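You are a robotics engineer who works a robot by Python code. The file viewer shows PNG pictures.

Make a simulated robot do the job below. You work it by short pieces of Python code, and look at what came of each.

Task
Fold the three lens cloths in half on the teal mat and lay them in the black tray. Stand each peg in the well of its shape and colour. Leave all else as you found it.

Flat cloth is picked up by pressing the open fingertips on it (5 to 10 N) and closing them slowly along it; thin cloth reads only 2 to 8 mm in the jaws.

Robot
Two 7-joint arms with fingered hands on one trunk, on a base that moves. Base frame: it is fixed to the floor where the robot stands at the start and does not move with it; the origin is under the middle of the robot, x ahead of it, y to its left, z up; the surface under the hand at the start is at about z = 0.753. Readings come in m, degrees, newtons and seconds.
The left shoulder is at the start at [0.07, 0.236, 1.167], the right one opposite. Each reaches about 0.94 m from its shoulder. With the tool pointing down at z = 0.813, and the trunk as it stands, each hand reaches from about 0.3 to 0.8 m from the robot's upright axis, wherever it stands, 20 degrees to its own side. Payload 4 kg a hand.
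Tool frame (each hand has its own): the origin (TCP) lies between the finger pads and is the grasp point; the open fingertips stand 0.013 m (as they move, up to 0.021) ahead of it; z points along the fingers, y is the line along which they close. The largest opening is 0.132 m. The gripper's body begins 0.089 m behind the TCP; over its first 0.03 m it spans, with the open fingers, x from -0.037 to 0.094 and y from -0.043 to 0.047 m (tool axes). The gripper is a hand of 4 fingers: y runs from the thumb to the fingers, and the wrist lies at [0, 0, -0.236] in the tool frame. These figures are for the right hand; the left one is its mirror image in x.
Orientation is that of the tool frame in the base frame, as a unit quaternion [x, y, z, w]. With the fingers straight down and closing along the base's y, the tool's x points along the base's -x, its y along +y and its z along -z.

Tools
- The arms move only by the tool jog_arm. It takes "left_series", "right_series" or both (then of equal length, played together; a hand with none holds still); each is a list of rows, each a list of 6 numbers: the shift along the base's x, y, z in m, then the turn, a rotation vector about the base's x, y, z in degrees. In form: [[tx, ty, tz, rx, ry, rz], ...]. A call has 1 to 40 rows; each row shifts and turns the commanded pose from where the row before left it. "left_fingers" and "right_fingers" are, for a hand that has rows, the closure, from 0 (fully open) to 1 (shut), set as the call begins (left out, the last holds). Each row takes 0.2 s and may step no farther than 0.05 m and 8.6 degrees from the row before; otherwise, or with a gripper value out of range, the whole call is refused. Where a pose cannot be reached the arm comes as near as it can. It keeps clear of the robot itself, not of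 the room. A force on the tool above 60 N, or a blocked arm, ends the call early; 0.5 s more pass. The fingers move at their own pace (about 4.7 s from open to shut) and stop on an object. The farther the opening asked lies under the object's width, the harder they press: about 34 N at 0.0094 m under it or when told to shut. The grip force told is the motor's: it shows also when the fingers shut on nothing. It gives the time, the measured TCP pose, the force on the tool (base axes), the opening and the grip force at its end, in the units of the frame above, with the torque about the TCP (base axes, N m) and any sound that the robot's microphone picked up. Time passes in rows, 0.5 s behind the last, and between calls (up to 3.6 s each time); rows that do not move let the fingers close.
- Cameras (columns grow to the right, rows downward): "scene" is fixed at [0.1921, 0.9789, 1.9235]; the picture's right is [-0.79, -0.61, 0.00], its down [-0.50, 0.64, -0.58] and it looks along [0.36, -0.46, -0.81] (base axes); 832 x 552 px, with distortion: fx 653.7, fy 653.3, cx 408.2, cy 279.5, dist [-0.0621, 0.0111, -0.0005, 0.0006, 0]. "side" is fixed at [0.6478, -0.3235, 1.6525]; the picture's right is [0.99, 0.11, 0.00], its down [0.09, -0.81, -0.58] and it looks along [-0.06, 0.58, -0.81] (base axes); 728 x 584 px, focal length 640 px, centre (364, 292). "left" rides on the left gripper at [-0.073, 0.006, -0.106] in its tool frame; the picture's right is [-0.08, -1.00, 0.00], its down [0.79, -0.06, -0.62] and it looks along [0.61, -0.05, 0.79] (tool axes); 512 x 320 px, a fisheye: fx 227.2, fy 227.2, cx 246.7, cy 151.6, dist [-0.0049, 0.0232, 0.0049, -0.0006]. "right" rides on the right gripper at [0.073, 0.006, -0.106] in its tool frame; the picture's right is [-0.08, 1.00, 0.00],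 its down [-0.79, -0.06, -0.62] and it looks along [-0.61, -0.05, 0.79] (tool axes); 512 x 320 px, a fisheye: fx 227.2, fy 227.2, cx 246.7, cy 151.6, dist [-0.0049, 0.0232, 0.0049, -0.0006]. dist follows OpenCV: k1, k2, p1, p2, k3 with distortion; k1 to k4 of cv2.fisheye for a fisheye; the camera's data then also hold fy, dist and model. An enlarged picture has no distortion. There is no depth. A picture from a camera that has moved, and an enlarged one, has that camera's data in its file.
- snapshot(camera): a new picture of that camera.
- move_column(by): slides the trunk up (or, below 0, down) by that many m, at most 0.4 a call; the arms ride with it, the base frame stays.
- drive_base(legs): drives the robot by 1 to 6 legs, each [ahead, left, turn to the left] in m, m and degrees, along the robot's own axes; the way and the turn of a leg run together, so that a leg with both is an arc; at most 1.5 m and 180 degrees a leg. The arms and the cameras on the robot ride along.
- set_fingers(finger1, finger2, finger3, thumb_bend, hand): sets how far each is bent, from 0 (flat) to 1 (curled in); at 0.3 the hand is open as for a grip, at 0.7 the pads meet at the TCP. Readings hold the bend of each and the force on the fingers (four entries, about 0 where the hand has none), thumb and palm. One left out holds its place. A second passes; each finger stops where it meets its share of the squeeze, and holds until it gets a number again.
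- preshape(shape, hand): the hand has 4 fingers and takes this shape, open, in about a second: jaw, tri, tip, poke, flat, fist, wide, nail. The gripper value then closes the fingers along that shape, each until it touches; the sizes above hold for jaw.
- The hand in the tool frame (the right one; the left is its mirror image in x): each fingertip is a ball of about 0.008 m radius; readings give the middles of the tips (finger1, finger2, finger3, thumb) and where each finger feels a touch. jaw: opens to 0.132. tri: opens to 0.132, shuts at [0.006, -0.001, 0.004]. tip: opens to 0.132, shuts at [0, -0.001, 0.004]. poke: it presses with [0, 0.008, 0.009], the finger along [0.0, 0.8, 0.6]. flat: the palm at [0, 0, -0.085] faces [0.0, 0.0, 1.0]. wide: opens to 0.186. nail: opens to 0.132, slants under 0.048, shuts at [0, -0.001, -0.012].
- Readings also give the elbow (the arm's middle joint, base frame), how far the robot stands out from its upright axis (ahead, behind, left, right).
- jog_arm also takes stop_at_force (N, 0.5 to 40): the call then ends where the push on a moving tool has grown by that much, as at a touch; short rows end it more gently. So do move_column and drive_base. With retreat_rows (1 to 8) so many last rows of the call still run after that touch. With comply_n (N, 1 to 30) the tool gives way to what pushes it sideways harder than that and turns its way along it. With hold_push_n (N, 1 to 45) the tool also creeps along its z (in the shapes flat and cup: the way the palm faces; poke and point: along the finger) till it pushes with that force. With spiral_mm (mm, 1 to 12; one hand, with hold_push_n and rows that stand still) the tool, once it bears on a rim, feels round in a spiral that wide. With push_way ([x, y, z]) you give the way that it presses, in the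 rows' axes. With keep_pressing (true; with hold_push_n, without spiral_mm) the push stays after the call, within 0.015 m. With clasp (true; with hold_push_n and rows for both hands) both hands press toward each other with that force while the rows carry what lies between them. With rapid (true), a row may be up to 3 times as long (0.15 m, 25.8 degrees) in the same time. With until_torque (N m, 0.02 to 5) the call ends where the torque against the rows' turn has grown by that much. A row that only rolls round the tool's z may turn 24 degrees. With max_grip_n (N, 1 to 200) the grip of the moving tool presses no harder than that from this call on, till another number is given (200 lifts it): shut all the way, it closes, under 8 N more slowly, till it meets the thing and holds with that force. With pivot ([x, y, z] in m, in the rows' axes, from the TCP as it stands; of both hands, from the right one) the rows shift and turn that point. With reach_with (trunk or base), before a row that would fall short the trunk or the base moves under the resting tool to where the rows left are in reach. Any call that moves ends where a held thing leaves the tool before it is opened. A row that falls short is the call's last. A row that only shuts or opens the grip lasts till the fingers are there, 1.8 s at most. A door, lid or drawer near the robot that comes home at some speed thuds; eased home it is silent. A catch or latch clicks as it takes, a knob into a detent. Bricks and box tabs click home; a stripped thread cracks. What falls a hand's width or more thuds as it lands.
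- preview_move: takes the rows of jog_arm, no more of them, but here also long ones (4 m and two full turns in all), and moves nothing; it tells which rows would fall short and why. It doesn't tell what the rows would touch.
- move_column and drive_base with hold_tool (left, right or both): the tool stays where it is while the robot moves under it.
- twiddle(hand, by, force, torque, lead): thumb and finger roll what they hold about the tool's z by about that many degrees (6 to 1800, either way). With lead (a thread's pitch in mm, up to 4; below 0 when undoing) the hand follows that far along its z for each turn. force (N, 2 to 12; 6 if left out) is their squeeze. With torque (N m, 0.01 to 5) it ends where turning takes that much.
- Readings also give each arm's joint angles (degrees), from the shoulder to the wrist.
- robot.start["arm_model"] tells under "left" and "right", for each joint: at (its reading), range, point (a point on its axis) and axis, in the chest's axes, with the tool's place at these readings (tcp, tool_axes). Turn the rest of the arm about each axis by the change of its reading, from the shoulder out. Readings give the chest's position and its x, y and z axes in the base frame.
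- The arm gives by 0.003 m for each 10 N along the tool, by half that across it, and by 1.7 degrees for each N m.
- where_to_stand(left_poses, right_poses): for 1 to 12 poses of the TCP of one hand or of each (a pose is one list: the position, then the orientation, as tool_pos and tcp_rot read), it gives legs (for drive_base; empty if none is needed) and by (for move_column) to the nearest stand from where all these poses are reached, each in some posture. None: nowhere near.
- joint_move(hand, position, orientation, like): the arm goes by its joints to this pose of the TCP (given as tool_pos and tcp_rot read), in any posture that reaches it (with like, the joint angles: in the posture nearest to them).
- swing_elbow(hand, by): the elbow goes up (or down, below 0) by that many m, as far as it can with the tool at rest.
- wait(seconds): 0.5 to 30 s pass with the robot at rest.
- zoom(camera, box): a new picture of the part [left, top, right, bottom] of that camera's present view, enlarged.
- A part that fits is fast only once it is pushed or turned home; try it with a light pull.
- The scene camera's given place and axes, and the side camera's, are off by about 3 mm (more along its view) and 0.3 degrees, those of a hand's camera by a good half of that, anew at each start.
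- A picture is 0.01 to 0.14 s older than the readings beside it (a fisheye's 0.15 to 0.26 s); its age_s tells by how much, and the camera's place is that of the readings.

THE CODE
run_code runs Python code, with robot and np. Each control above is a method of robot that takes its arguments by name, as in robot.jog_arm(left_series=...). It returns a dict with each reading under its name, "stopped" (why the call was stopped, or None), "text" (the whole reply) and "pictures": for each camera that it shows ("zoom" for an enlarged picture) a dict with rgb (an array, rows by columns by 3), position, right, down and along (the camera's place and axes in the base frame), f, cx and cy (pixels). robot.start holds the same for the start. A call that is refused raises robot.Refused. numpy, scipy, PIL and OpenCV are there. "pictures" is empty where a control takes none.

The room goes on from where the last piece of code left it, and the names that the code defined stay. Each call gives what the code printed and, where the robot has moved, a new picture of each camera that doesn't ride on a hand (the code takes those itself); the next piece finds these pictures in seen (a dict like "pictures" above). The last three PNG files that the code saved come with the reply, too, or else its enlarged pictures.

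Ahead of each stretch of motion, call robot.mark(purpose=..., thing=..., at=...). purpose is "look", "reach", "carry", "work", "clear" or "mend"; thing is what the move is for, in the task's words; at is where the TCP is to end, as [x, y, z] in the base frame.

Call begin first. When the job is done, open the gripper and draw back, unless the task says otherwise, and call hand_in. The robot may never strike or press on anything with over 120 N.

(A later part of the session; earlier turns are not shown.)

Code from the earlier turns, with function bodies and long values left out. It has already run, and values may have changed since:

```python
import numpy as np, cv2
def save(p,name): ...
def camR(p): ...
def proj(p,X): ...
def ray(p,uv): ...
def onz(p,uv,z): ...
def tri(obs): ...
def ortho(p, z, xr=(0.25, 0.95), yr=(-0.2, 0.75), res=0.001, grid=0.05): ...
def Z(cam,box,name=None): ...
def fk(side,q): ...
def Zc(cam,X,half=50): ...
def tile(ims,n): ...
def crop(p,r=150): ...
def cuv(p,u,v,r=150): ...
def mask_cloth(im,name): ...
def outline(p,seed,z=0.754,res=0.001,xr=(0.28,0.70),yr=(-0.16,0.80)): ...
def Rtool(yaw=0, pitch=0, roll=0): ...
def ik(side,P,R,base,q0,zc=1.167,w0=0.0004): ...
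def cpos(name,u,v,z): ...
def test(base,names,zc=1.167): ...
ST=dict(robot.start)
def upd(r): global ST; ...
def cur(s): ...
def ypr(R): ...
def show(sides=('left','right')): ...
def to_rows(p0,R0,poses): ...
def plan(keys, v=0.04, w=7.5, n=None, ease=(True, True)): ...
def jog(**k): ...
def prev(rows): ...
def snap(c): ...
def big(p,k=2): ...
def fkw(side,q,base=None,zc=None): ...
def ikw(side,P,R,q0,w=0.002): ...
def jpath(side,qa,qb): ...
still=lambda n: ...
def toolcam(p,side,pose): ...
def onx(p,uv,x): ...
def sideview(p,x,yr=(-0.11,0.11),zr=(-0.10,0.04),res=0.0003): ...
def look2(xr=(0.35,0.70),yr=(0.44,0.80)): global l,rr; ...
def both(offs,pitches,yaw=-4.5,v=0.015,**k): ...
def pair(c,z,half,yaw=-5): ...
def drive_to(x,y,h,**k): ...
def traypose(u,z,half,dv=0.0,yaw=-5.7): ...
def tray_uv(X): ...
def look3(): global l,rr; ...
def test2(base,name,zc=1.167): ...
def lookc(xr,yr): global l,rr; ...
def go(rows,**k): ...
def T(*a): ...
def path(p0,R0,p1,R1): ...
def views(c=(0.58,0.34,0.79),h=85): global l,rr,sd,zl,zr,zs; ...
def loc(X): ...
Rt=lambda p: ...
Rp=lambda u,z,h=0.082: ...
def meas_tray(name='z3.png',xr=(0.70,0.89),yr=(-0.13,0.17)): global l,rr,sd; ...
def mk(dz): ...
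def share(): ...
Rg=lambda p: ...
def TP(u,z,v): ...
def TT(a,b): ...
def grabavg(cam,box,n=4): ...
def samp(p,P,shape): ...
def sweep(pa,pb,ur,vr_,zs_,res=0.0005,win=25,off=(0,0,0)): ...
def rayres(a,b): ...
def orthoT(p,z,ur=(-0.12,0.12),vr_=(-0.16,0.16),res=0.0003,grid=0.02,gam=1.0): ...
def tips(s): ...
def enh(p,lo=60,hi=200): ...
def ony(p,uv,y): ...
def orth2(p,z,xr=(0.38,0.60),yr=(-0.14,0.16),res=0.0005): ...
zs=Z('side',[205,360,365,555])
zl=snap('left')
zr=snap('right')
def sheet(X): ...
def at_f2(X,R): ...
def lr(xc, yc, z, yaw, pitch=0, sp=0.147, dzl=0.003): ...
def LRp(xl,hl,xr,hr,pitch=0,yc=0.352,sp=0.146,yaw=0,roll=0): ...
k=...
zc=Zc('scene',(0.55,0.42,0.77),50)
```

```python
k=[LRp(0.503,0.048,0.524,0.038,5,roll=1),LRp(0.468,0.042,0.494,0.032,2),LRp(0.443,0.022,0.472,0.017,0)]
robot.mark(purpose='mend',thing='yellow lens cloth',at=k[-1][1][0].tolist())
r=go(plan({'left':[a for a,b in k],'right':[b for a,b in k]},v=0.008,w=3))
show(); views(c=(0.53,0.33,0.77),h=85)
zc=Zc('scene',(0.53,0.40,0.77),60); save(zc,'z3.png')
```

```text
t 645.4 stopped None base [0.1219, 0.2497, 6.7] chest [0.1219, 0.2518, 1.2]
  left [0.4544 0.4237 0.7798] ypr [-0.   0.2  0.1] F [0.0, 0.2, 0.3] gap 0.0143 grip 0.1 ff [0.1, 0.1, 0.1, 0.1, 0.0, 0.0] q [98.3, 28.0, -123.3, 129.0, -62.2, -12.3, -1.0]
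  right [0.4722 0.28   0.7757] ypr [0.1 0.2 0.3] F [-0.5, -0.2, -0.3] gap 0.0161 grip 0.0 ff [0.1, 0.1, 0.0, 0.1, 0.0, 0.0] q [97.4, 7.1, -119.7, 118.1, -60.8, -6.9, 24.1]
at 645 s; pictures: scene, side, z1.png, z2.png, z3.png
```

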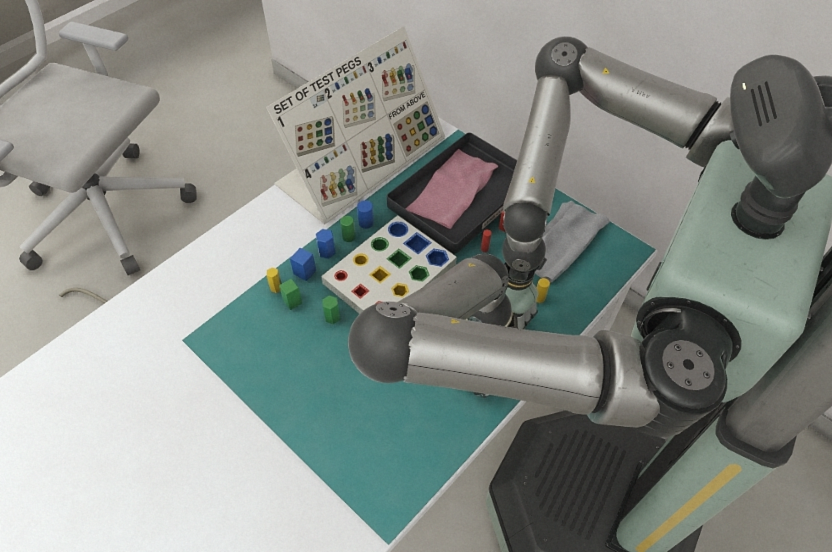

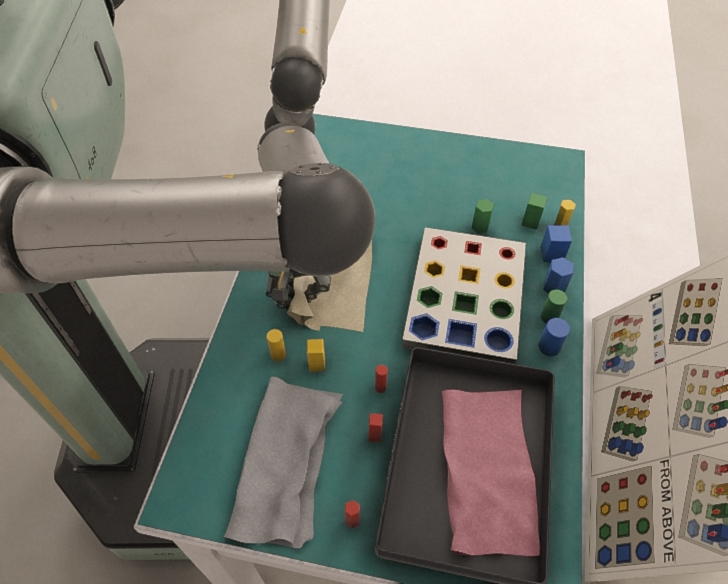

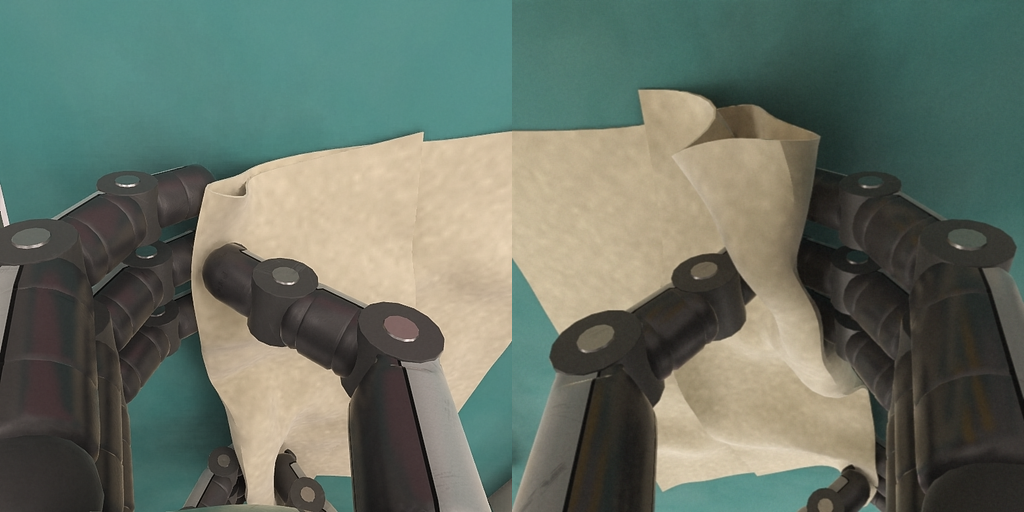

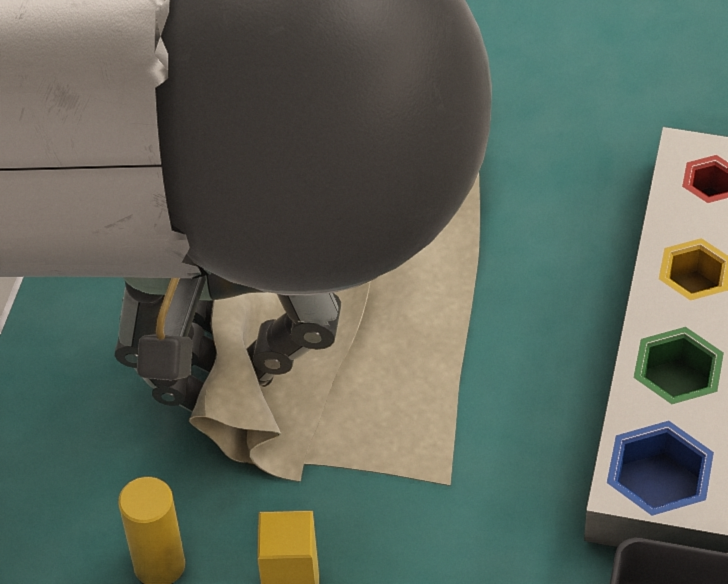

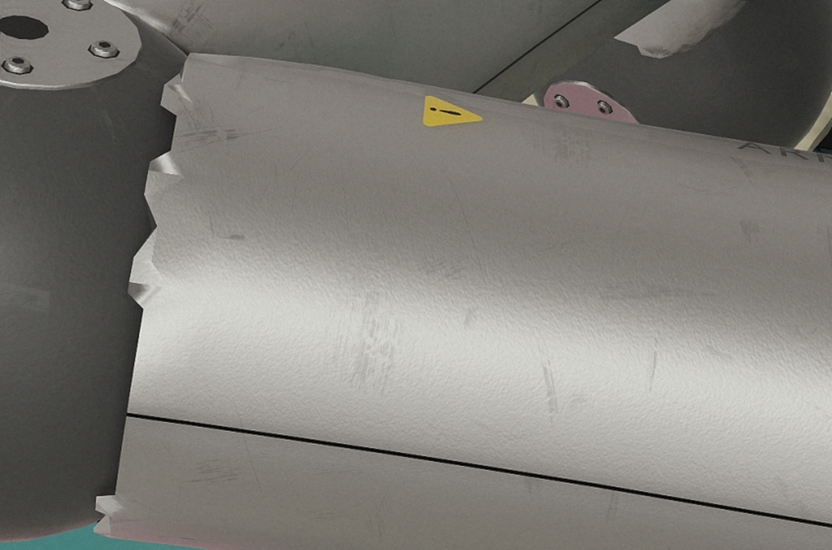

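```python
pl,_=cur('left'); pr,_=cur('right')
R0=Rtool(0,0,0)
kl=[(pl+[-0.003,0,0.002],R0),(pl+[-0.002,0,0.030],Rtool(0,1,0)),(np.array([0.53,0.432,0.825]),Rtool(0,12,0))]
kr=[(pr+[-0.003,0,0.002],R0),(pr+[-0.002,0,0.040],Rtool(0,1,0)),(np.array([0.525,0.275,0.825]),Rtool(0,12,0))]
rows=plan({'left':kl,'right':kr},v=0.012,w=3)
for s in rows: rows[s]=still(5)+[list(x) for x in rows[s]]
robot.mark(purpose='clear',thing='yellow lens cloth',at=kr[-1][0].tolist())
r=go(rows,left_fingers=0.62,right_fingers=0.62)
show(); views(c=(0.53,0.33,0.77),h=85)
```

```text
t 650.4 stopped None base [0.1219, 0.2497, 6.7] chest [0.122, 0.2515, 1.2004]
  left [0.5304 0.4322 0.8253] ypr [ 0.1 11.5 -0. ] F [-0.1, 0.0, 0.4] gap 0.0493 grip 0.0 ff [0.1, 0.0, 0.1, 0.0, 0.0, 0.1] q [104.3, 30.6, -120.9, 127.9, -63.2, -15.8, -4.1]
  right [0.5248 0.275  0.8251] ypr [ 0.1 11.8 -0.3] F [-0.6, -0.2, -0.2] gap 0.05 grip 0.0 ff [0.0, 0.0, 0.0, 0.0, 0.0, 0.1] q [105.1, 6.6, -118.2, 121.4, -65.7, -10.8, 28.3]
at 650 s; pictures: scene, side, z1.png, z2.png
```

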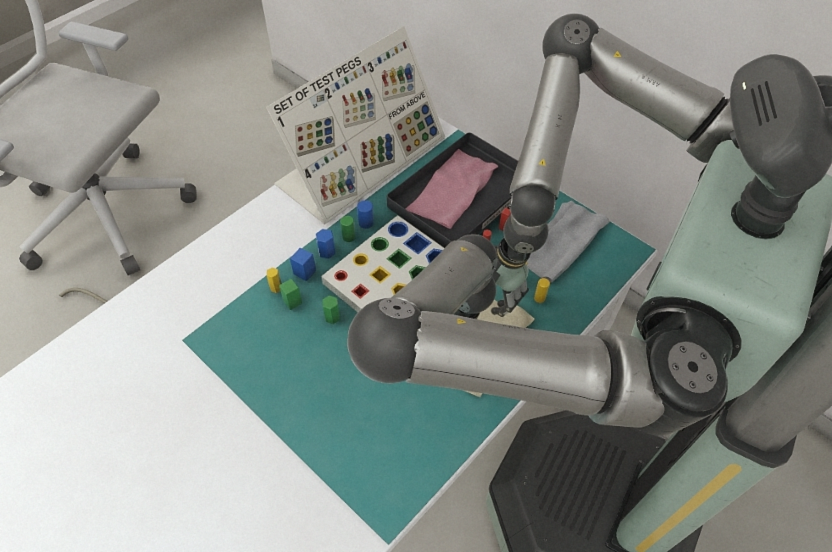

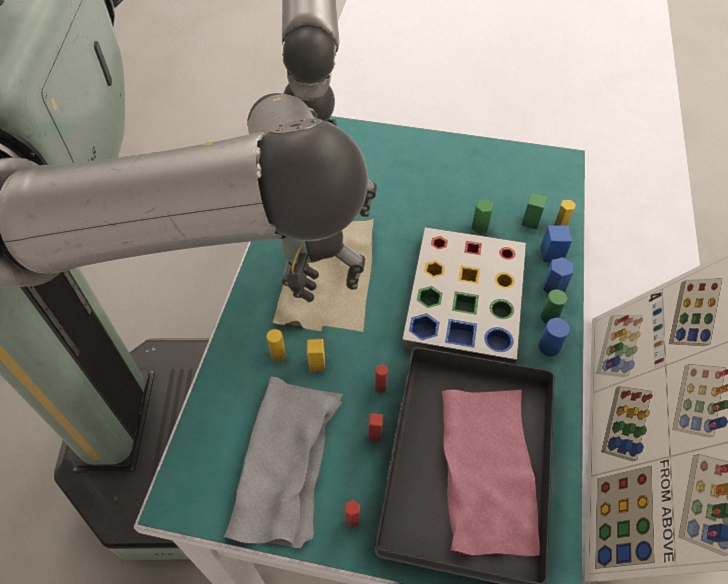

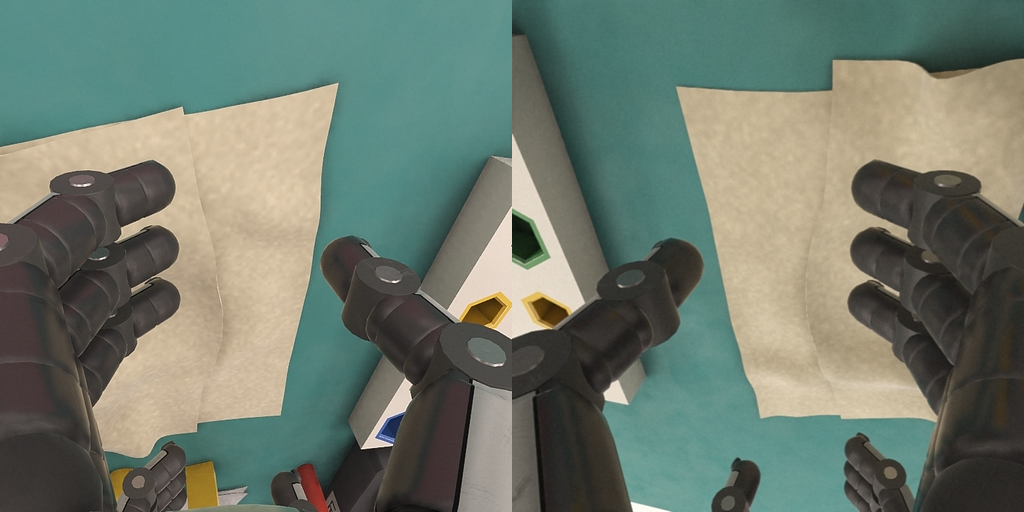

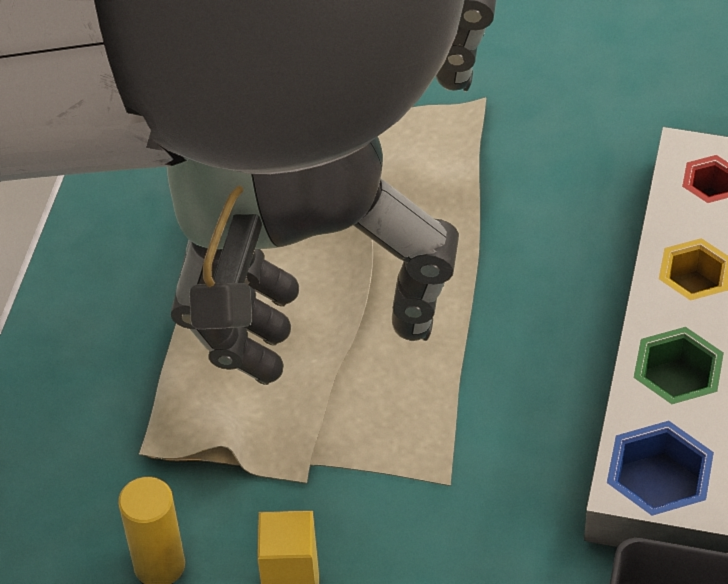

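```python
l=snap('left'); rr=snap('right')
a=orth2(l,0.759,(0.42,0.62),(0.34,0.50),0.0003); b=orth2(rr,0.757,(0.42,0.62),(0.20,0.36),0.0003)
save(tile([a,b],2),'z1.png')
print('L top',onz(zl,(182,107),0.760),'L bot',onz(zl,(338,83),0.758))
print('R top',onz(zr,(320,60),0.759),'R bot',onz(zr,(164,86),0.7555))
print('side: Rtop',onz(zs,(307,483),0.757),'Rbot',onz(zs,(451,485),0.754),'Lbot',onz(zs,(486,98),0.754),'Rfold',onz(zs,(140,455),0.757))
print(tips('left'),tips('right'))
```

```text
L top [[0.5144 0.4647 0.76  ]] L bot [[0.5804 0.4756 0.758 ]]
R top [[0.5172 0.2258 0.759 ]] R bot [[0.586  0.233  0.7555]]
side: Rtop [[0.5165 0.2232 0.757 ]] Rbot [[0.585  0.2316 0.754 ]] Lbot [[0.5764 0.4804 0.754 ]] Rfold [[0.4339 0.23   0.757 ]]
[[0.4997 0.4542 0.8132]
 [0.4987 0.4319 0.8124]
 [0.4987 0.4095 0.813 ]
 [0.5651 0.4324 0.8278]] [[0.4941 0.2517 0.8139]
 [0.4942 0.2745 0.8117]
 [0.494  0.2977 0.8131]
 [0.5591 0.2757 0.8298]]
at 650 s; pictures: z1.png
```

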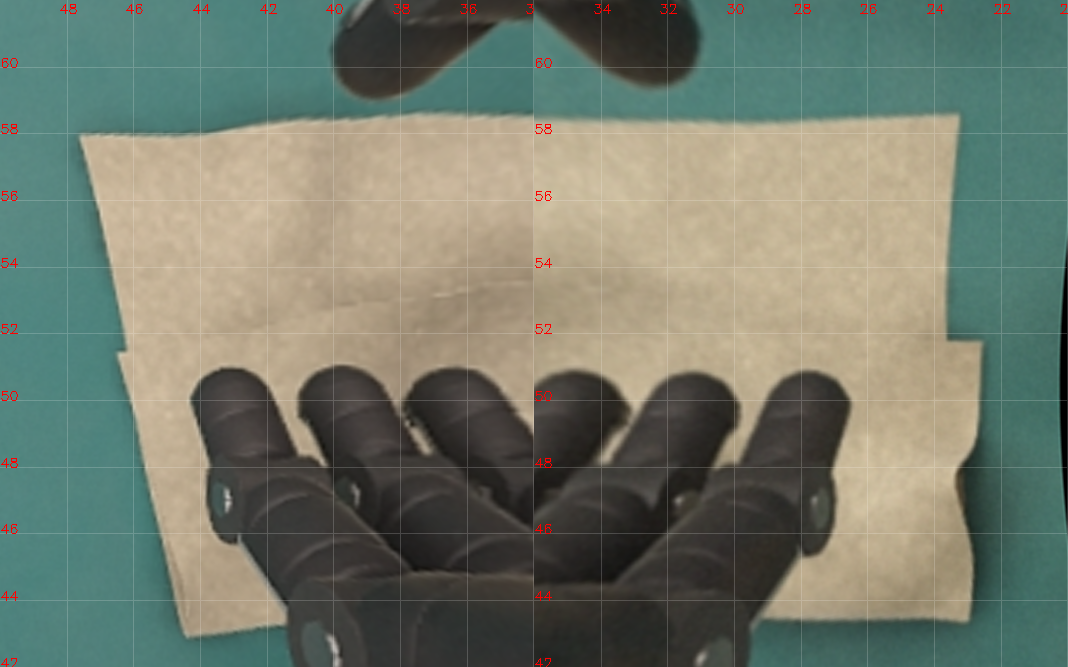

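```python
R12=Rtool(0,12,0)
# finger tips are 0.031 behind and 0.0125 below the TCP
rows=plan({'left':[([0.5315,0.428,0.7815],R12)],'right':[([0.5335,0.272,0.7795],R12)]},v=0.009)
robot.mark(purpose='work',thing='yellow lens cloth',at=[0.60,0.277,0.775])
r=go(rows); show()
w=np.array([1,2,3,3,3,3,3,3,3,3,3,2,1],float); w/=w.sum()
Ls=still(5)+[[0.058*k,0.011*k,0,0,0,0] for k in w]; Rs=still(5)+[[0.060*k,0.004*k,0,0,0,0] for k in w]
r=jog(left_series=Ls,right_series=Rs,hold_push_n=4); show()
l=snap('left'); rr=snap('right')
a=orth2(l,0.759,(0.44,0.62),(0.34,0.50),0.0003); b=orth2(rr,0.757,(0.44,0.62),(0.20,0.36),0.0003)
views(c=(0.53,0.33,0.77),h=85); save(tile([a,b],2),'z3.png')
```

```text
t 652.4 stopped None base [0.1219, 0.2497, 6.7] chest [0.1221, 0.2517, 1.2007]
  left [0.531  0.4276 0.7814] ypr [ 0.  12.1 -0.1] F [-0.2, 0.2, 0.4] gap 0.0493 grip 0.0 ff [0.0, 0.1, 0.0, 0.1, 0.1, 0.0] q [98.9, 28.4, -124.1, 124.1, -59.1, -21.6, -6.5]
  right [0.5336 0.2723 0.7794] ypr [ 0.1 12.1  0.1] F [-0.7, -0.1, -0.3] gap 0.05 grip 0.0 ff [0.0, 0.0, 0.0, 0.0, 0.0, 0.0] q [99.5, 6.1, -122.5, 116.8, -62.6, -16.2, 24.2]
t 656.5 stopped None base [0.1219, 0.2497, 6.7] chest [0.1221, 0.2518, 1.2007]
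  left [0.5902 0.4382 0.779 ] ypr [-0.5 12.3  0.1] F [-0.8, 0.2, 1.7] gap 0.05 grip 0.0 ff [0.0, 0.0, 0.1, 0.0, 0.1, 0.0] q [98.4, 28.6, -123.1, 113.5, -57.0, -16.2, -16.4]
  right [0.5948 0.2767 0.775 ] ypr [ 0.1 12.1  0.1] F [-0.9, 0.1, 1.3] gap 0.0504 grip 0.1 ff [0.0, 0.0, 0.0, 0.0, 0.1, 0.1] q [99.0, 8.3, -123.1, 106.7, -59.8, -12.1, 12.9]
at 657 s; pictures: scene, side, z1.png, z2.png, z3.png
```

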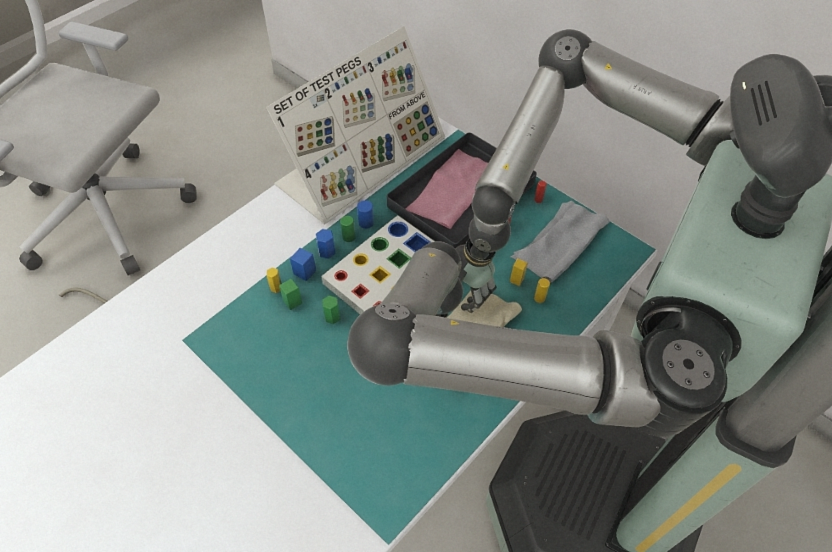

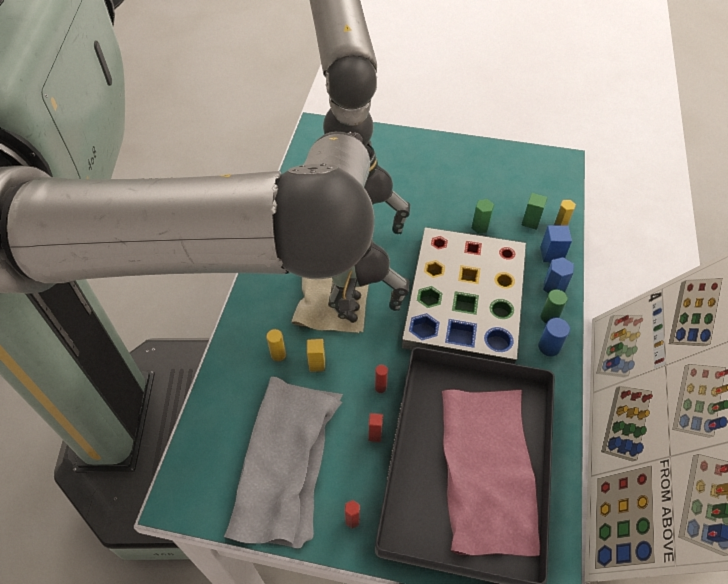

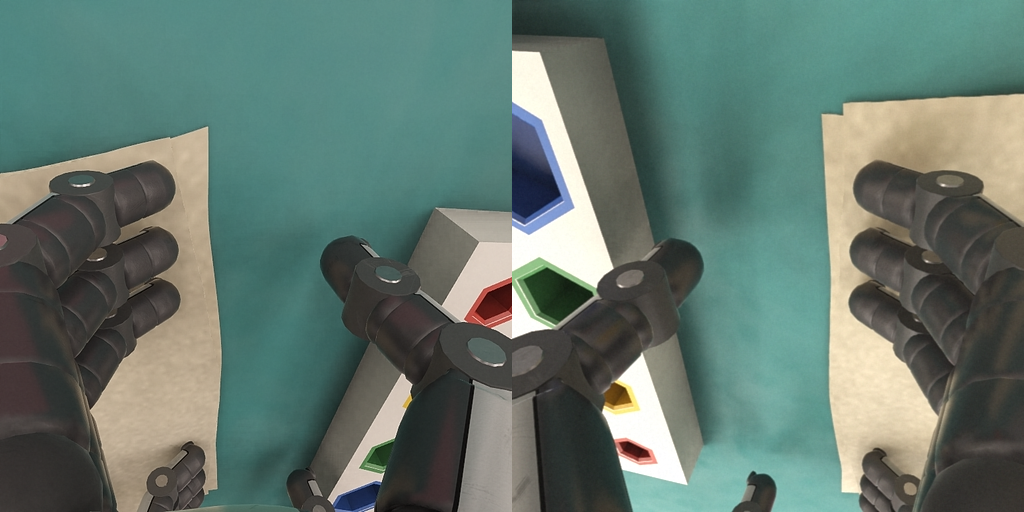

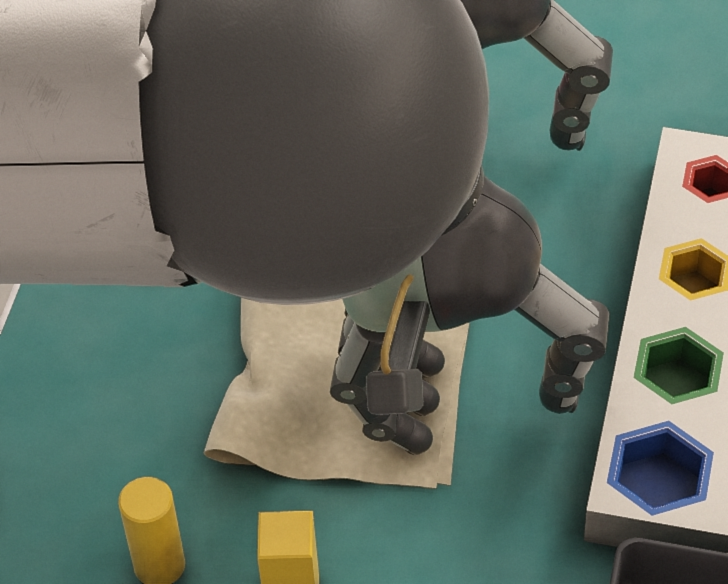

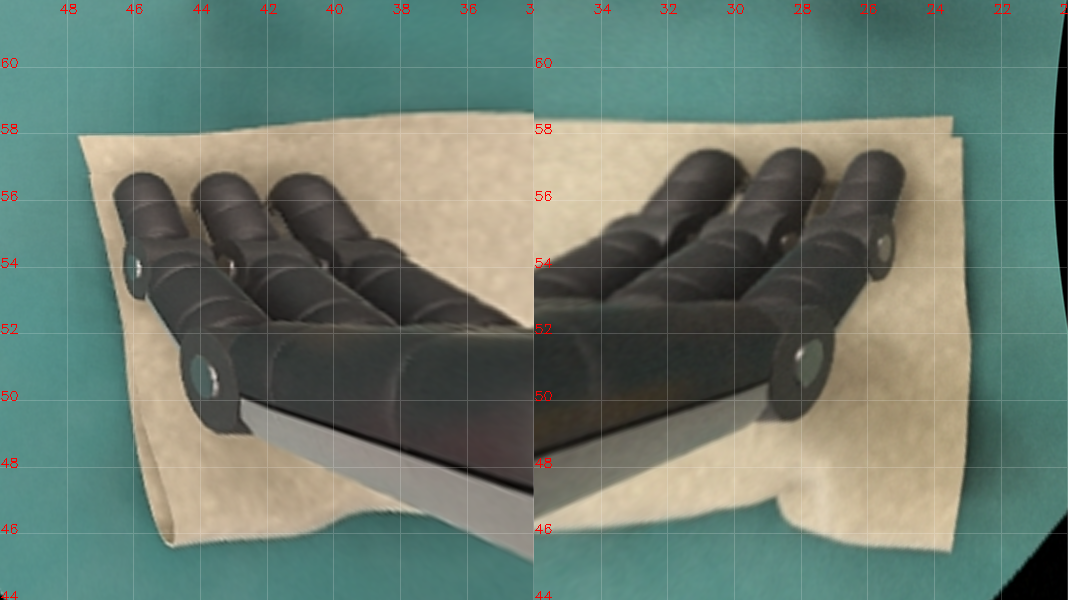

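```python
w=np.array([1,2,2,1],float); w/=w.sum()
r=jog(left_series=still(1)+[[0.011*k,0.002*k,0,0,0,0] for k in w],right_series=still(1)+[[0.006*k,0.002*k,0,0,0,0] for k in w],hold_push_n=4); show()
pl,_=cur('left'); pr,_=cur('right')
kl=[(pl+[-0.002,0,0.018],Rtool(0,11,0)),([0.54,0.432,0.812],Rtool(0,4,0)),([0.484,0.426,0.806],Rtool(0,-1,0))]
kr=[(pr+[-0.002,0,0.018],Rtool(0,11,0)),([0.54,0.27,0.810],Rtool(0,4,0)),([0.484,0.265,0.804],Rtool(0,-1,0))]
robot.mark(purpose='reach',thing='yellow lens cloth',at=[0.484,0.265,0.77])
r=go(plan({'left':kl,'right':kr},v=0.014,w=3),left_fingers=0.64,right_fingers=0.64); show()
l=snap('left'); rr=snap('right')
a=orth2(l,0.759,(0.42,0.62),(0.34,0.50),0.0003); b=orth2(rr,0.757,(0.42,0.62),(0.20,0.36),0.0003)
views(c=(0.53,0.33,0.77),h=85); save(tile([a,b],2),'z3.png')
```

```text
t 658.1 stopped None base [0.1218, 0.2496, 6.7] chest [0.1214, 0.2514, 1.2007]
  left [0.6005 0.4401 0.7797] ypr [-0.4 12.2  0. ] F [-0.8, -0.7, 2.2] gap 0.0493 grip 0.0 ff [0.0, 0.0, 0.0, 0.1, 0.0, 0.1] q [98.3, 28.5, -122.8, 111.4, -56.7, -15.0, -18.0]
  right [0.6    0.2784 0.7751] ypr [ 0.3 11.9 -0.1] F [-2.7, -0.7, 4.6] gap 0.0504 grip 0.1 ff [0.0, 0.0, 0.1, 0.0, 0.0, 0.1] q [98.9, 8.1, -123.0, 105.3, -59.7, -11.2, 11.7]
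t 660.9 stopped None base [0.1219, 0.2497, 6.7] chest [0.122, 0.2513, 1.2013]
  left [0.484  0.4259 0.8056] ypr [ 0.1 -0.6 -0.1] F [0.2, 0.3, 0.4] gap 0.0479 grip 0.0 ff [0.1, 0.0, 0.0, 0.0, 0.0, 0.0] q [100.7, 29.6, -119.8, 125.6, -64.5, -5.8, -4.7]
  right [0.4847 0.2652 0.8028] ypr [-0.2 -0.5 -0. ] F [-0.8, 0.0, -0.5] gap 0.0473 grip 0.1 ff [0.0, 0.0, 0.1, 0.1, 0.1, 0.0] q [99.9, 11.4, -117.3, 120.0, -63.0, -3.4, 22.5]
at 661 s; pictures: scene, side, z1.png, z2.png, z3.png
```

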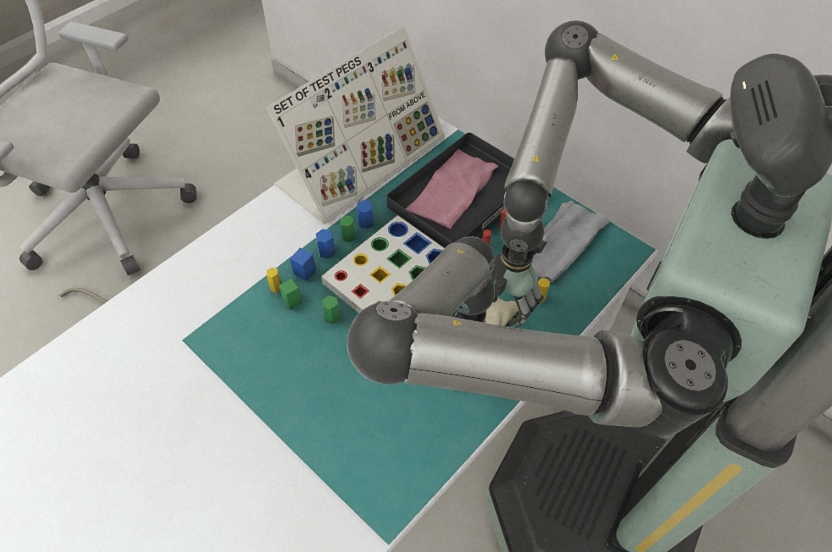

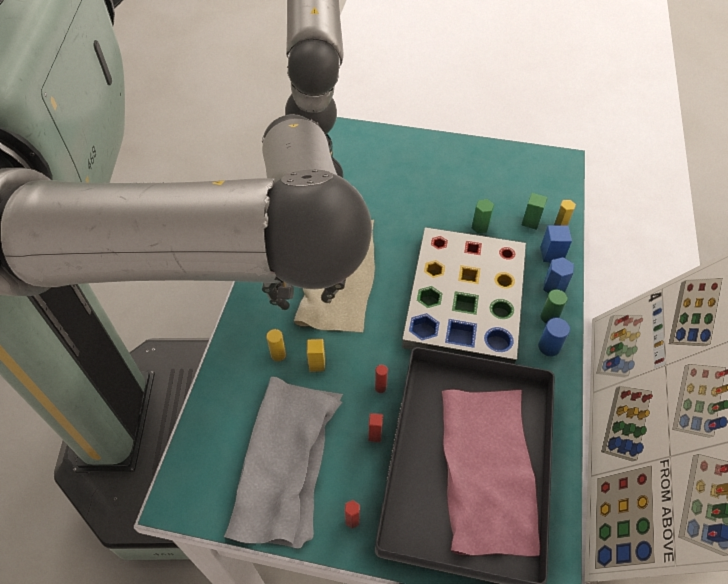

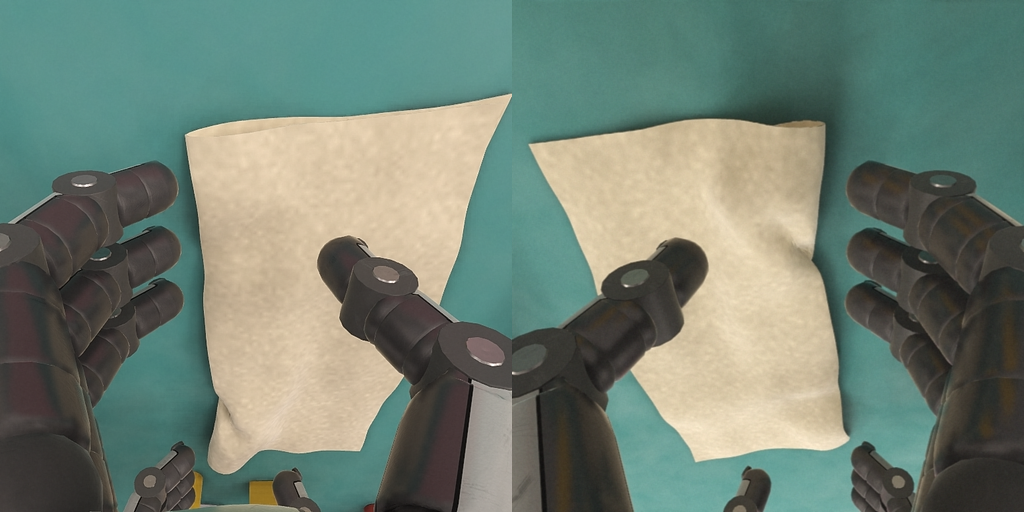

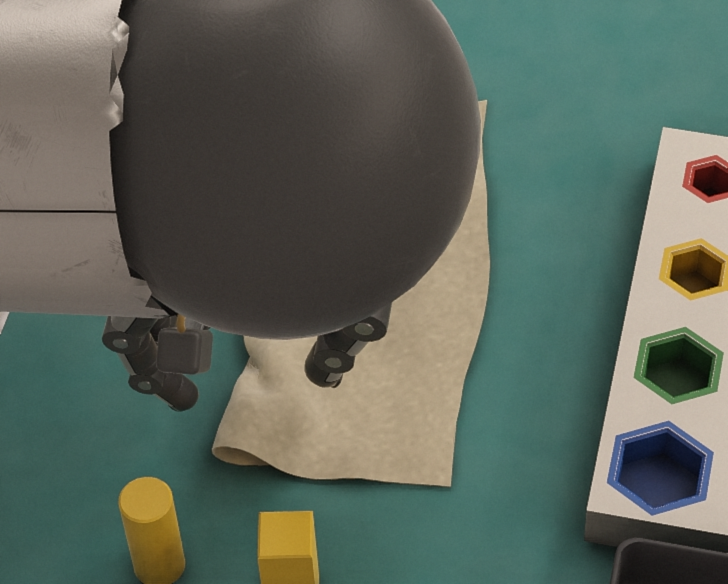

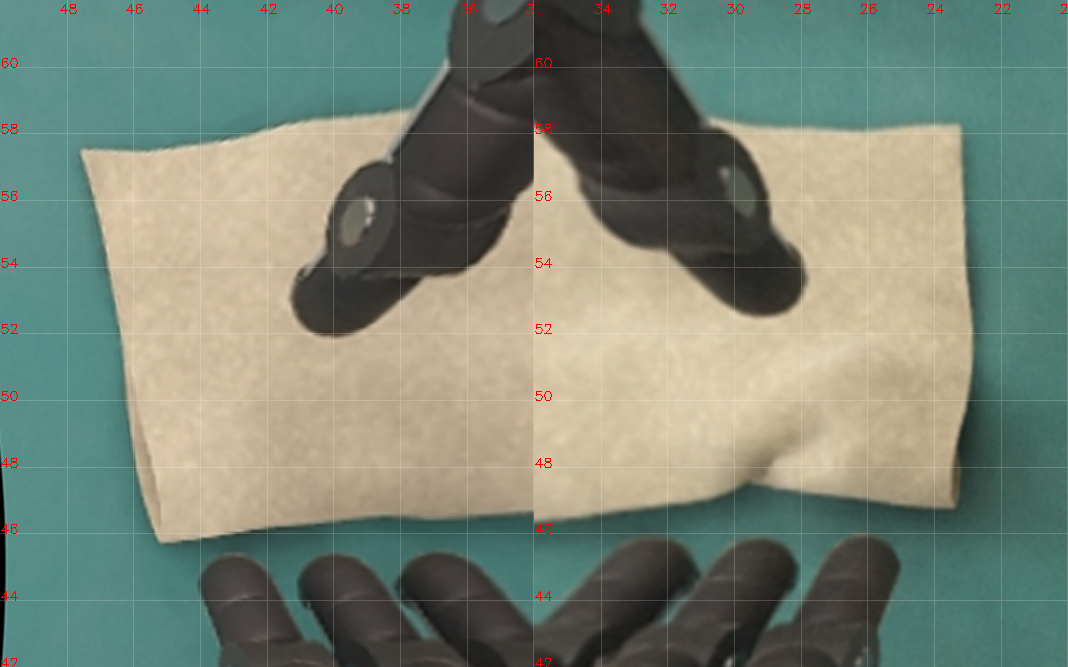

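```python
T((zr,(313,122)),(zs,(213,450)))
Rm=Rtool(0,-1.2,0); axg=np.array([0,1.,0])
rows=plan({'left':[([0.4795,0.425,0.7745],Rtool(1,-1.4,0))],'right':[([0.4865,0.262,0.7715],Rtool(0,-1.0,0))]},n=7)
r=go(rows)
M0={s:np.array(ST[s+'_moment']) for s in ('left','right')}; F0={s:np.array(ST[s+'_force']) for s in ('left','right')}
show()
r=jog(left_series=still(5),right_series=still(5),hold_push_n=4.5); show(); sh=share()
print(tips('left'),tips('right'))
zl=Z('left',[170,50,330,210]); zr=Z('right',[160,50,320,210]); save(tile([zl['rgb'],zr['rgb']],2),'z1.png')
```

```text
[0.4688 0.2328 0.7629] [0.0009 0.0009]
t 662.5 stopped None base [0.1219, 0.2497, 6.7] chest [0.1221, 0.2514, 1.2013]
  left [0.4804 0.4251 0.7743] ypr [ 1.1 -1.5  0. ] F [-0.1, 0.3, 0.4] gap 0.0479 grip 0.0 ff [0.0, 0.0, 0.0, 0.1, 0.1, 0.0] q [96.5, 28.4, -121.4, 122.6, -63.0, -8.6, -5.6]
  right [0.4864 0.2615 0.7718] ypr [-0.2 -1.1 -0. ] F [-0.9, -0.1, -0.2] gap 0.0473 grip 0.0 ff [0.0, 0.0, 0.1, 0.1, 0.0, 0.1] q [96.3, 11.3, -119.9, 117.1, -61.2, -6.1, 19.5]
t 663.9 stopped None base [0.1219, 0.2497, 6.7] chest [0.1214, 0.2514, 1.2015]
  left [0.4808 0.4252 0.7714] ypr [ 1.1 -1.5  0.1] F [0.3, 1.1, 5.7] gap 0.0476 grip 0.1 ff [0.0, 0.1, 0.0, 0.1, 3.1, 0.0] q [96.1, 28.3, -121.5, 122.0, -62.8, -8.7, -5.9]
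  right [0.4864 0.2619 0.7678] ypr [-0.3 -0.8  0.2] F [-1.2, -0.3, 4.3] gap 0.0476 grip 0.0 ff [0.0, 0.0, 0.0, 0.1, 0.0, 0.1] q [95.8, 11.1, -120.2, 116.7, -61.0, -6.9, 19.4]
{'left': array([-0.164,  5.3  ]), 'right': array([-0.154,  4.5  ])}
[[0.4481 0.4472 0.767 ]
 [0.4486 0.4247 0.7675]
 [0.4488 0.4011 0.7675]
 [0.5134 0.4263 0.7659]] [[0.4557 0.2393 0.7635]
 [0.4545 0.2619 0.7634]
 [0.4547 0.2855 0.7626]
 [0.519  0.2617 0.7644]]
at 664 s; pictures: scene, side, z1.png
```

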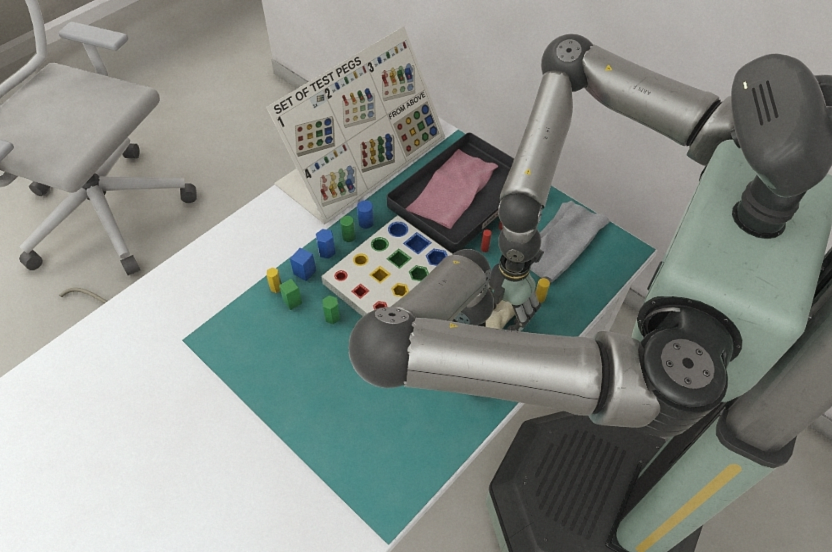

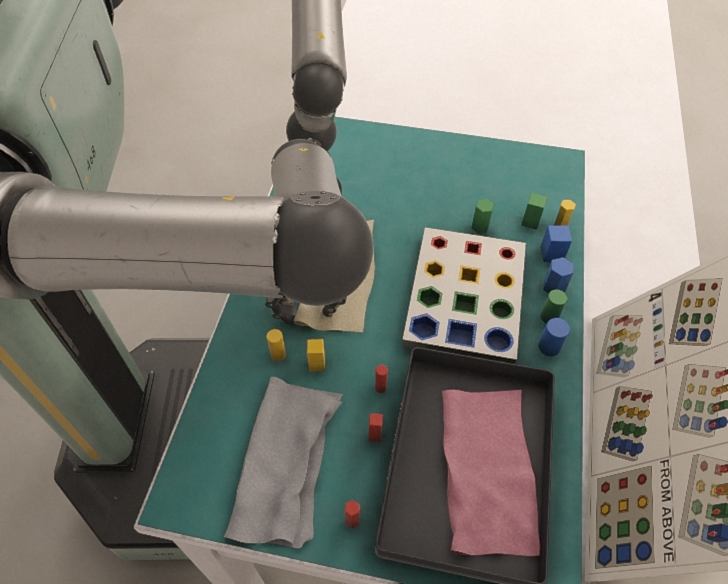

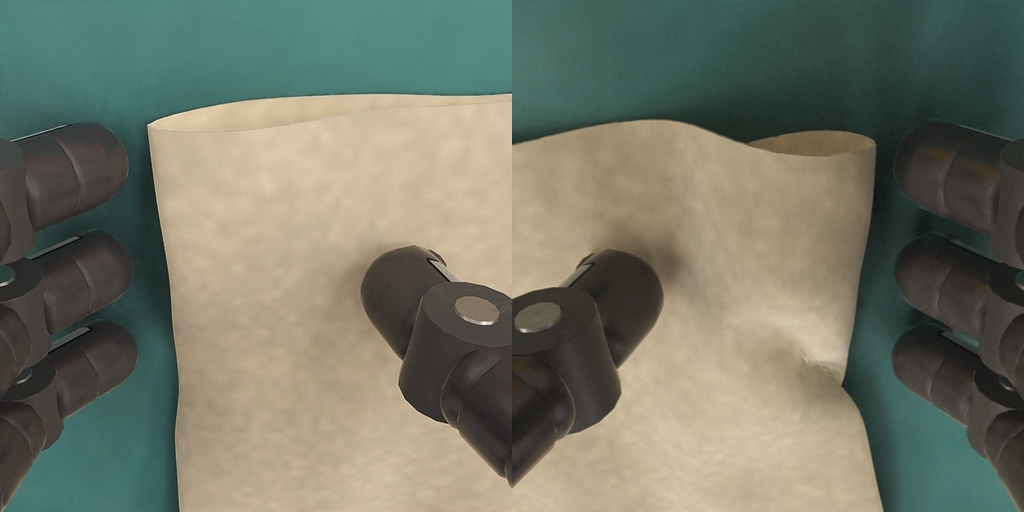

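```python
robot.mark(purpose='reach',thing='yellow lens cloth',at=[0.505,0.262,0.768])
Ls=[[0.0026,0,0,0,-0.6,0]]*2+[[0.0026,0,0,0,0,0]]*5+still(2); Rs=[[0.0026,0,0,0,-0.15,0]]*2+[[0.0026,0,0,0,0,0]]*5+still(2)
r=jog(left_series=Ls,right_series=Rs,left_fingers=0.92,right_fingers=0.92,hold_push_n=4); show(); print(ST['left_bend'],ST['right_bend'])
print(tips('left'),tips('right'))
views(c=(0.53,0.33,0.77),h=85)
```

```text
t 666.2 stopped None base [0.1218, 0.2497, 6.7] chest [0.121, 0.2512, 1.2014]
  left [0.4966 0.425  0.7703] ypr [ 1.1 -0.8 -0.2] F [-2.6, -0.4, 5.7] gap 0.0066 grip 1.6 ff [0.0, 4.9, 0.0, 0.0, 0.1, 0.0] q [95.9, 28.1, -121.2, 119.5, -62.4, -8.2, -8.0]
  right [0.5034 0.2623 0.7663] ypr [-0.2 -1.1  0.1] F [-2.1, 0.0, 3.5] gap 0.008 grip 1.4 ff [0.1, 0.5, 0.1, 0.0, 0.0, 0.1] q [95.8, 11.8, -120.3, 113.8, -60.5, -5.1, 16.0]
[0.7, 0.69, 0.7, 0.68] [0.7, 0.69, 0.7, 0.68]
[[0.4881 0.4477 0.7652]
 [0.4869 0.4247 0.7654]
 [0.488  0.4021 0.7666]
 [0.5071 0.4262 0.7685]] [[0.4944 0.2398 0.7616]
 [0.4931 0.2628 0.7609]
 [0.4948 0.2854 0.7615]
 [0.5134 0.2629 0.7644]]
at 666 s; pictures: scene, side, z1.png, z2.png
```

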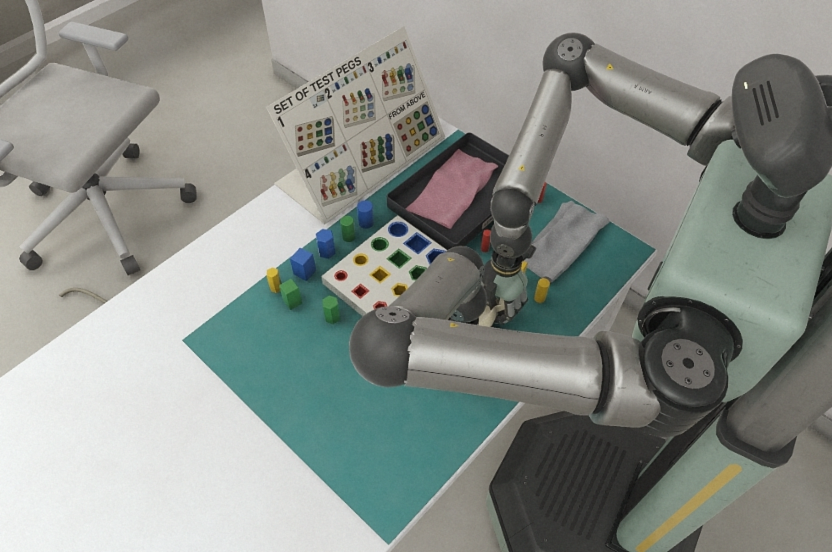

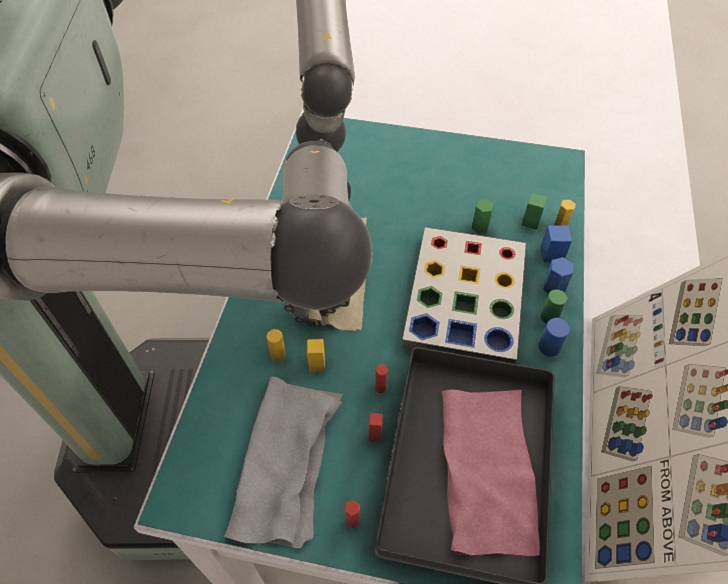

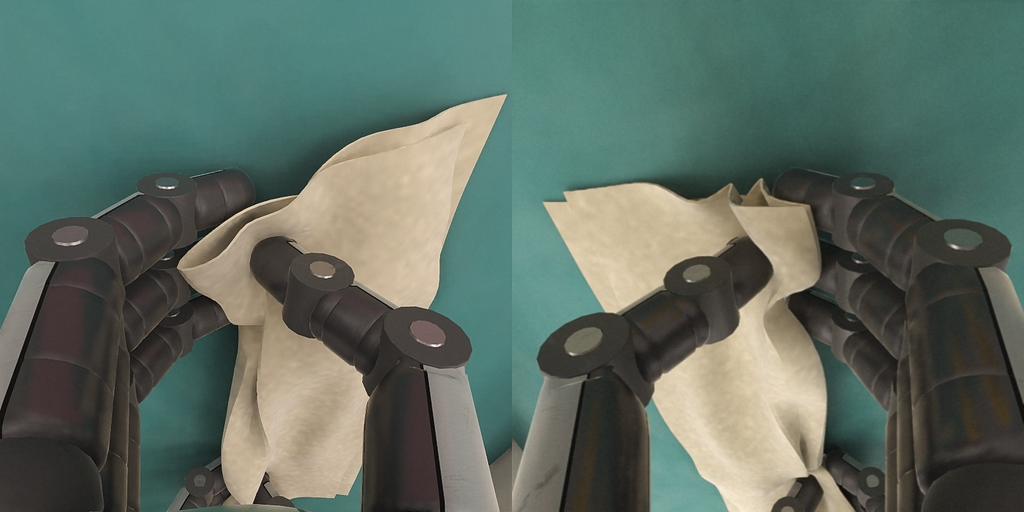

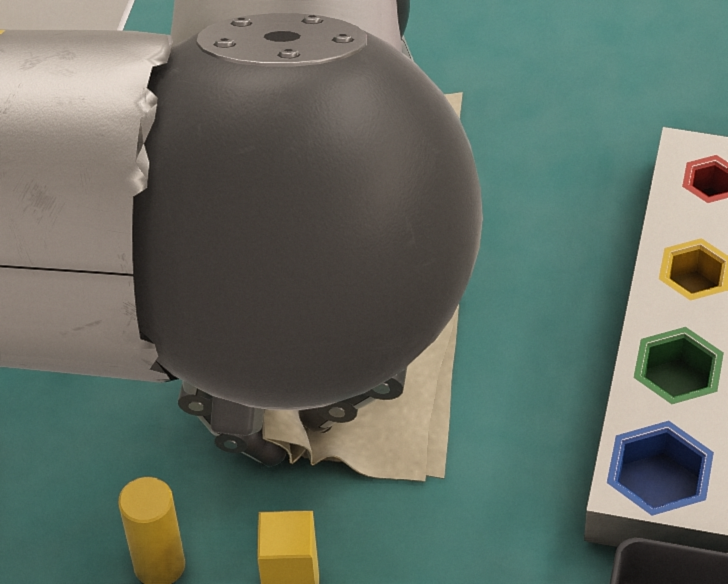

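```python
robot.mark(purpose='carry',thing='yellow lens cloth',at=[0.74,-0.055,0.78])
upd(robot.set_fingers(finger1=0.69,finger2=0.735,finger3=0.69,thumb_bend=0.725,hand='left'))
upd(robot.set_fingers(finger1=0.69,finger2=0.735,finger3=0.69,thumb_bend=0.725,hand='right'))
show(); print(ST['left_bend'],ST['right_bend'])
R0=Rtool(0,0,0)
kl=[([0.505,0.425,0.80],R0),([0.535,0.426,0.845],R0),([0.565,0.427,0.90],R0),([0.585,0.42,0.935],R0)]
kr=[([0.509,0.262,0.797],R0),([0.538,0.261,0.842],R0),([0.566,0.260,0.897],R0),([0.585,0.253,0.932],R0)]
r=go(plan({'left':kl,'right':kr},v=0.014,w=3)); show()
views(c=(0.58,0.32,0.86),h=85)
zc=Zc('scene',(0.58,0.40,0.86),60); save(zc,'z3.png')
```

```text
t 669.1 stopped None base [0.1219, 0.2497, 6.7] chest [0.1212, 0.2513, 1.2014]
  left [0.4974 0.4247 0.7708] ypr [ 1.1 -0.6 -0.1] F [-1.6, 0.4, 5.7] gap 0.0147 grip 0.2 ff [0.1, 0.0, 0.2, 0.0, 0.1, 0.1] q [96.0, 28.1, -121.2, 119.6, -62.5, -8.4, -7.8]
  right [0.5046 0.2622 0.7673] ypr [-0.3 -0.9  0.1] F [-1.1, -0.1, 5.7] gap 0.014 grip 0.0 ff [0.0, 0.0, 0.0, 0.0, 0.0, 0.1] q [95.9, 11.8, -120.2, 113.9, -60.6, -5.2, 16.1]
[0.69, 0.7, 0.69, 0.69] [0.7, 0.7, 0.69, 0.71]
t 673.0 stopped None base [0.1219, 0.2497, 6.7] chest [0.1226, 0.2516, 1.2012]
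  left [0.5861 0.4205 0.9329] ypr [-0.2  0.2  0. ] F [-0.2, 0.0, 0.2] gap 0.015 grip 0.1 ff [0.0, 0.0, 0.0, 0.1, 0.0, 0.0] q [116.0, 26.1, -115.2, 111.3, -69.4, 16.5, -14.0]
  right [0.5852 0.2525 0.9294] ypr [ 0.2 -0.3 -0.2] F [-0.6, -0.2, -0.3] gap 0.015 grip 0.1 ff [0.0, 0.1, 0.1, 0.0, 0.0, 0.0] q [113.6, 18.5, -111.1, 110.5, -70.0, 16.5, 7.4]
at 673 s; pictures: scene, side, z1.png, z2.png, z3.png
```

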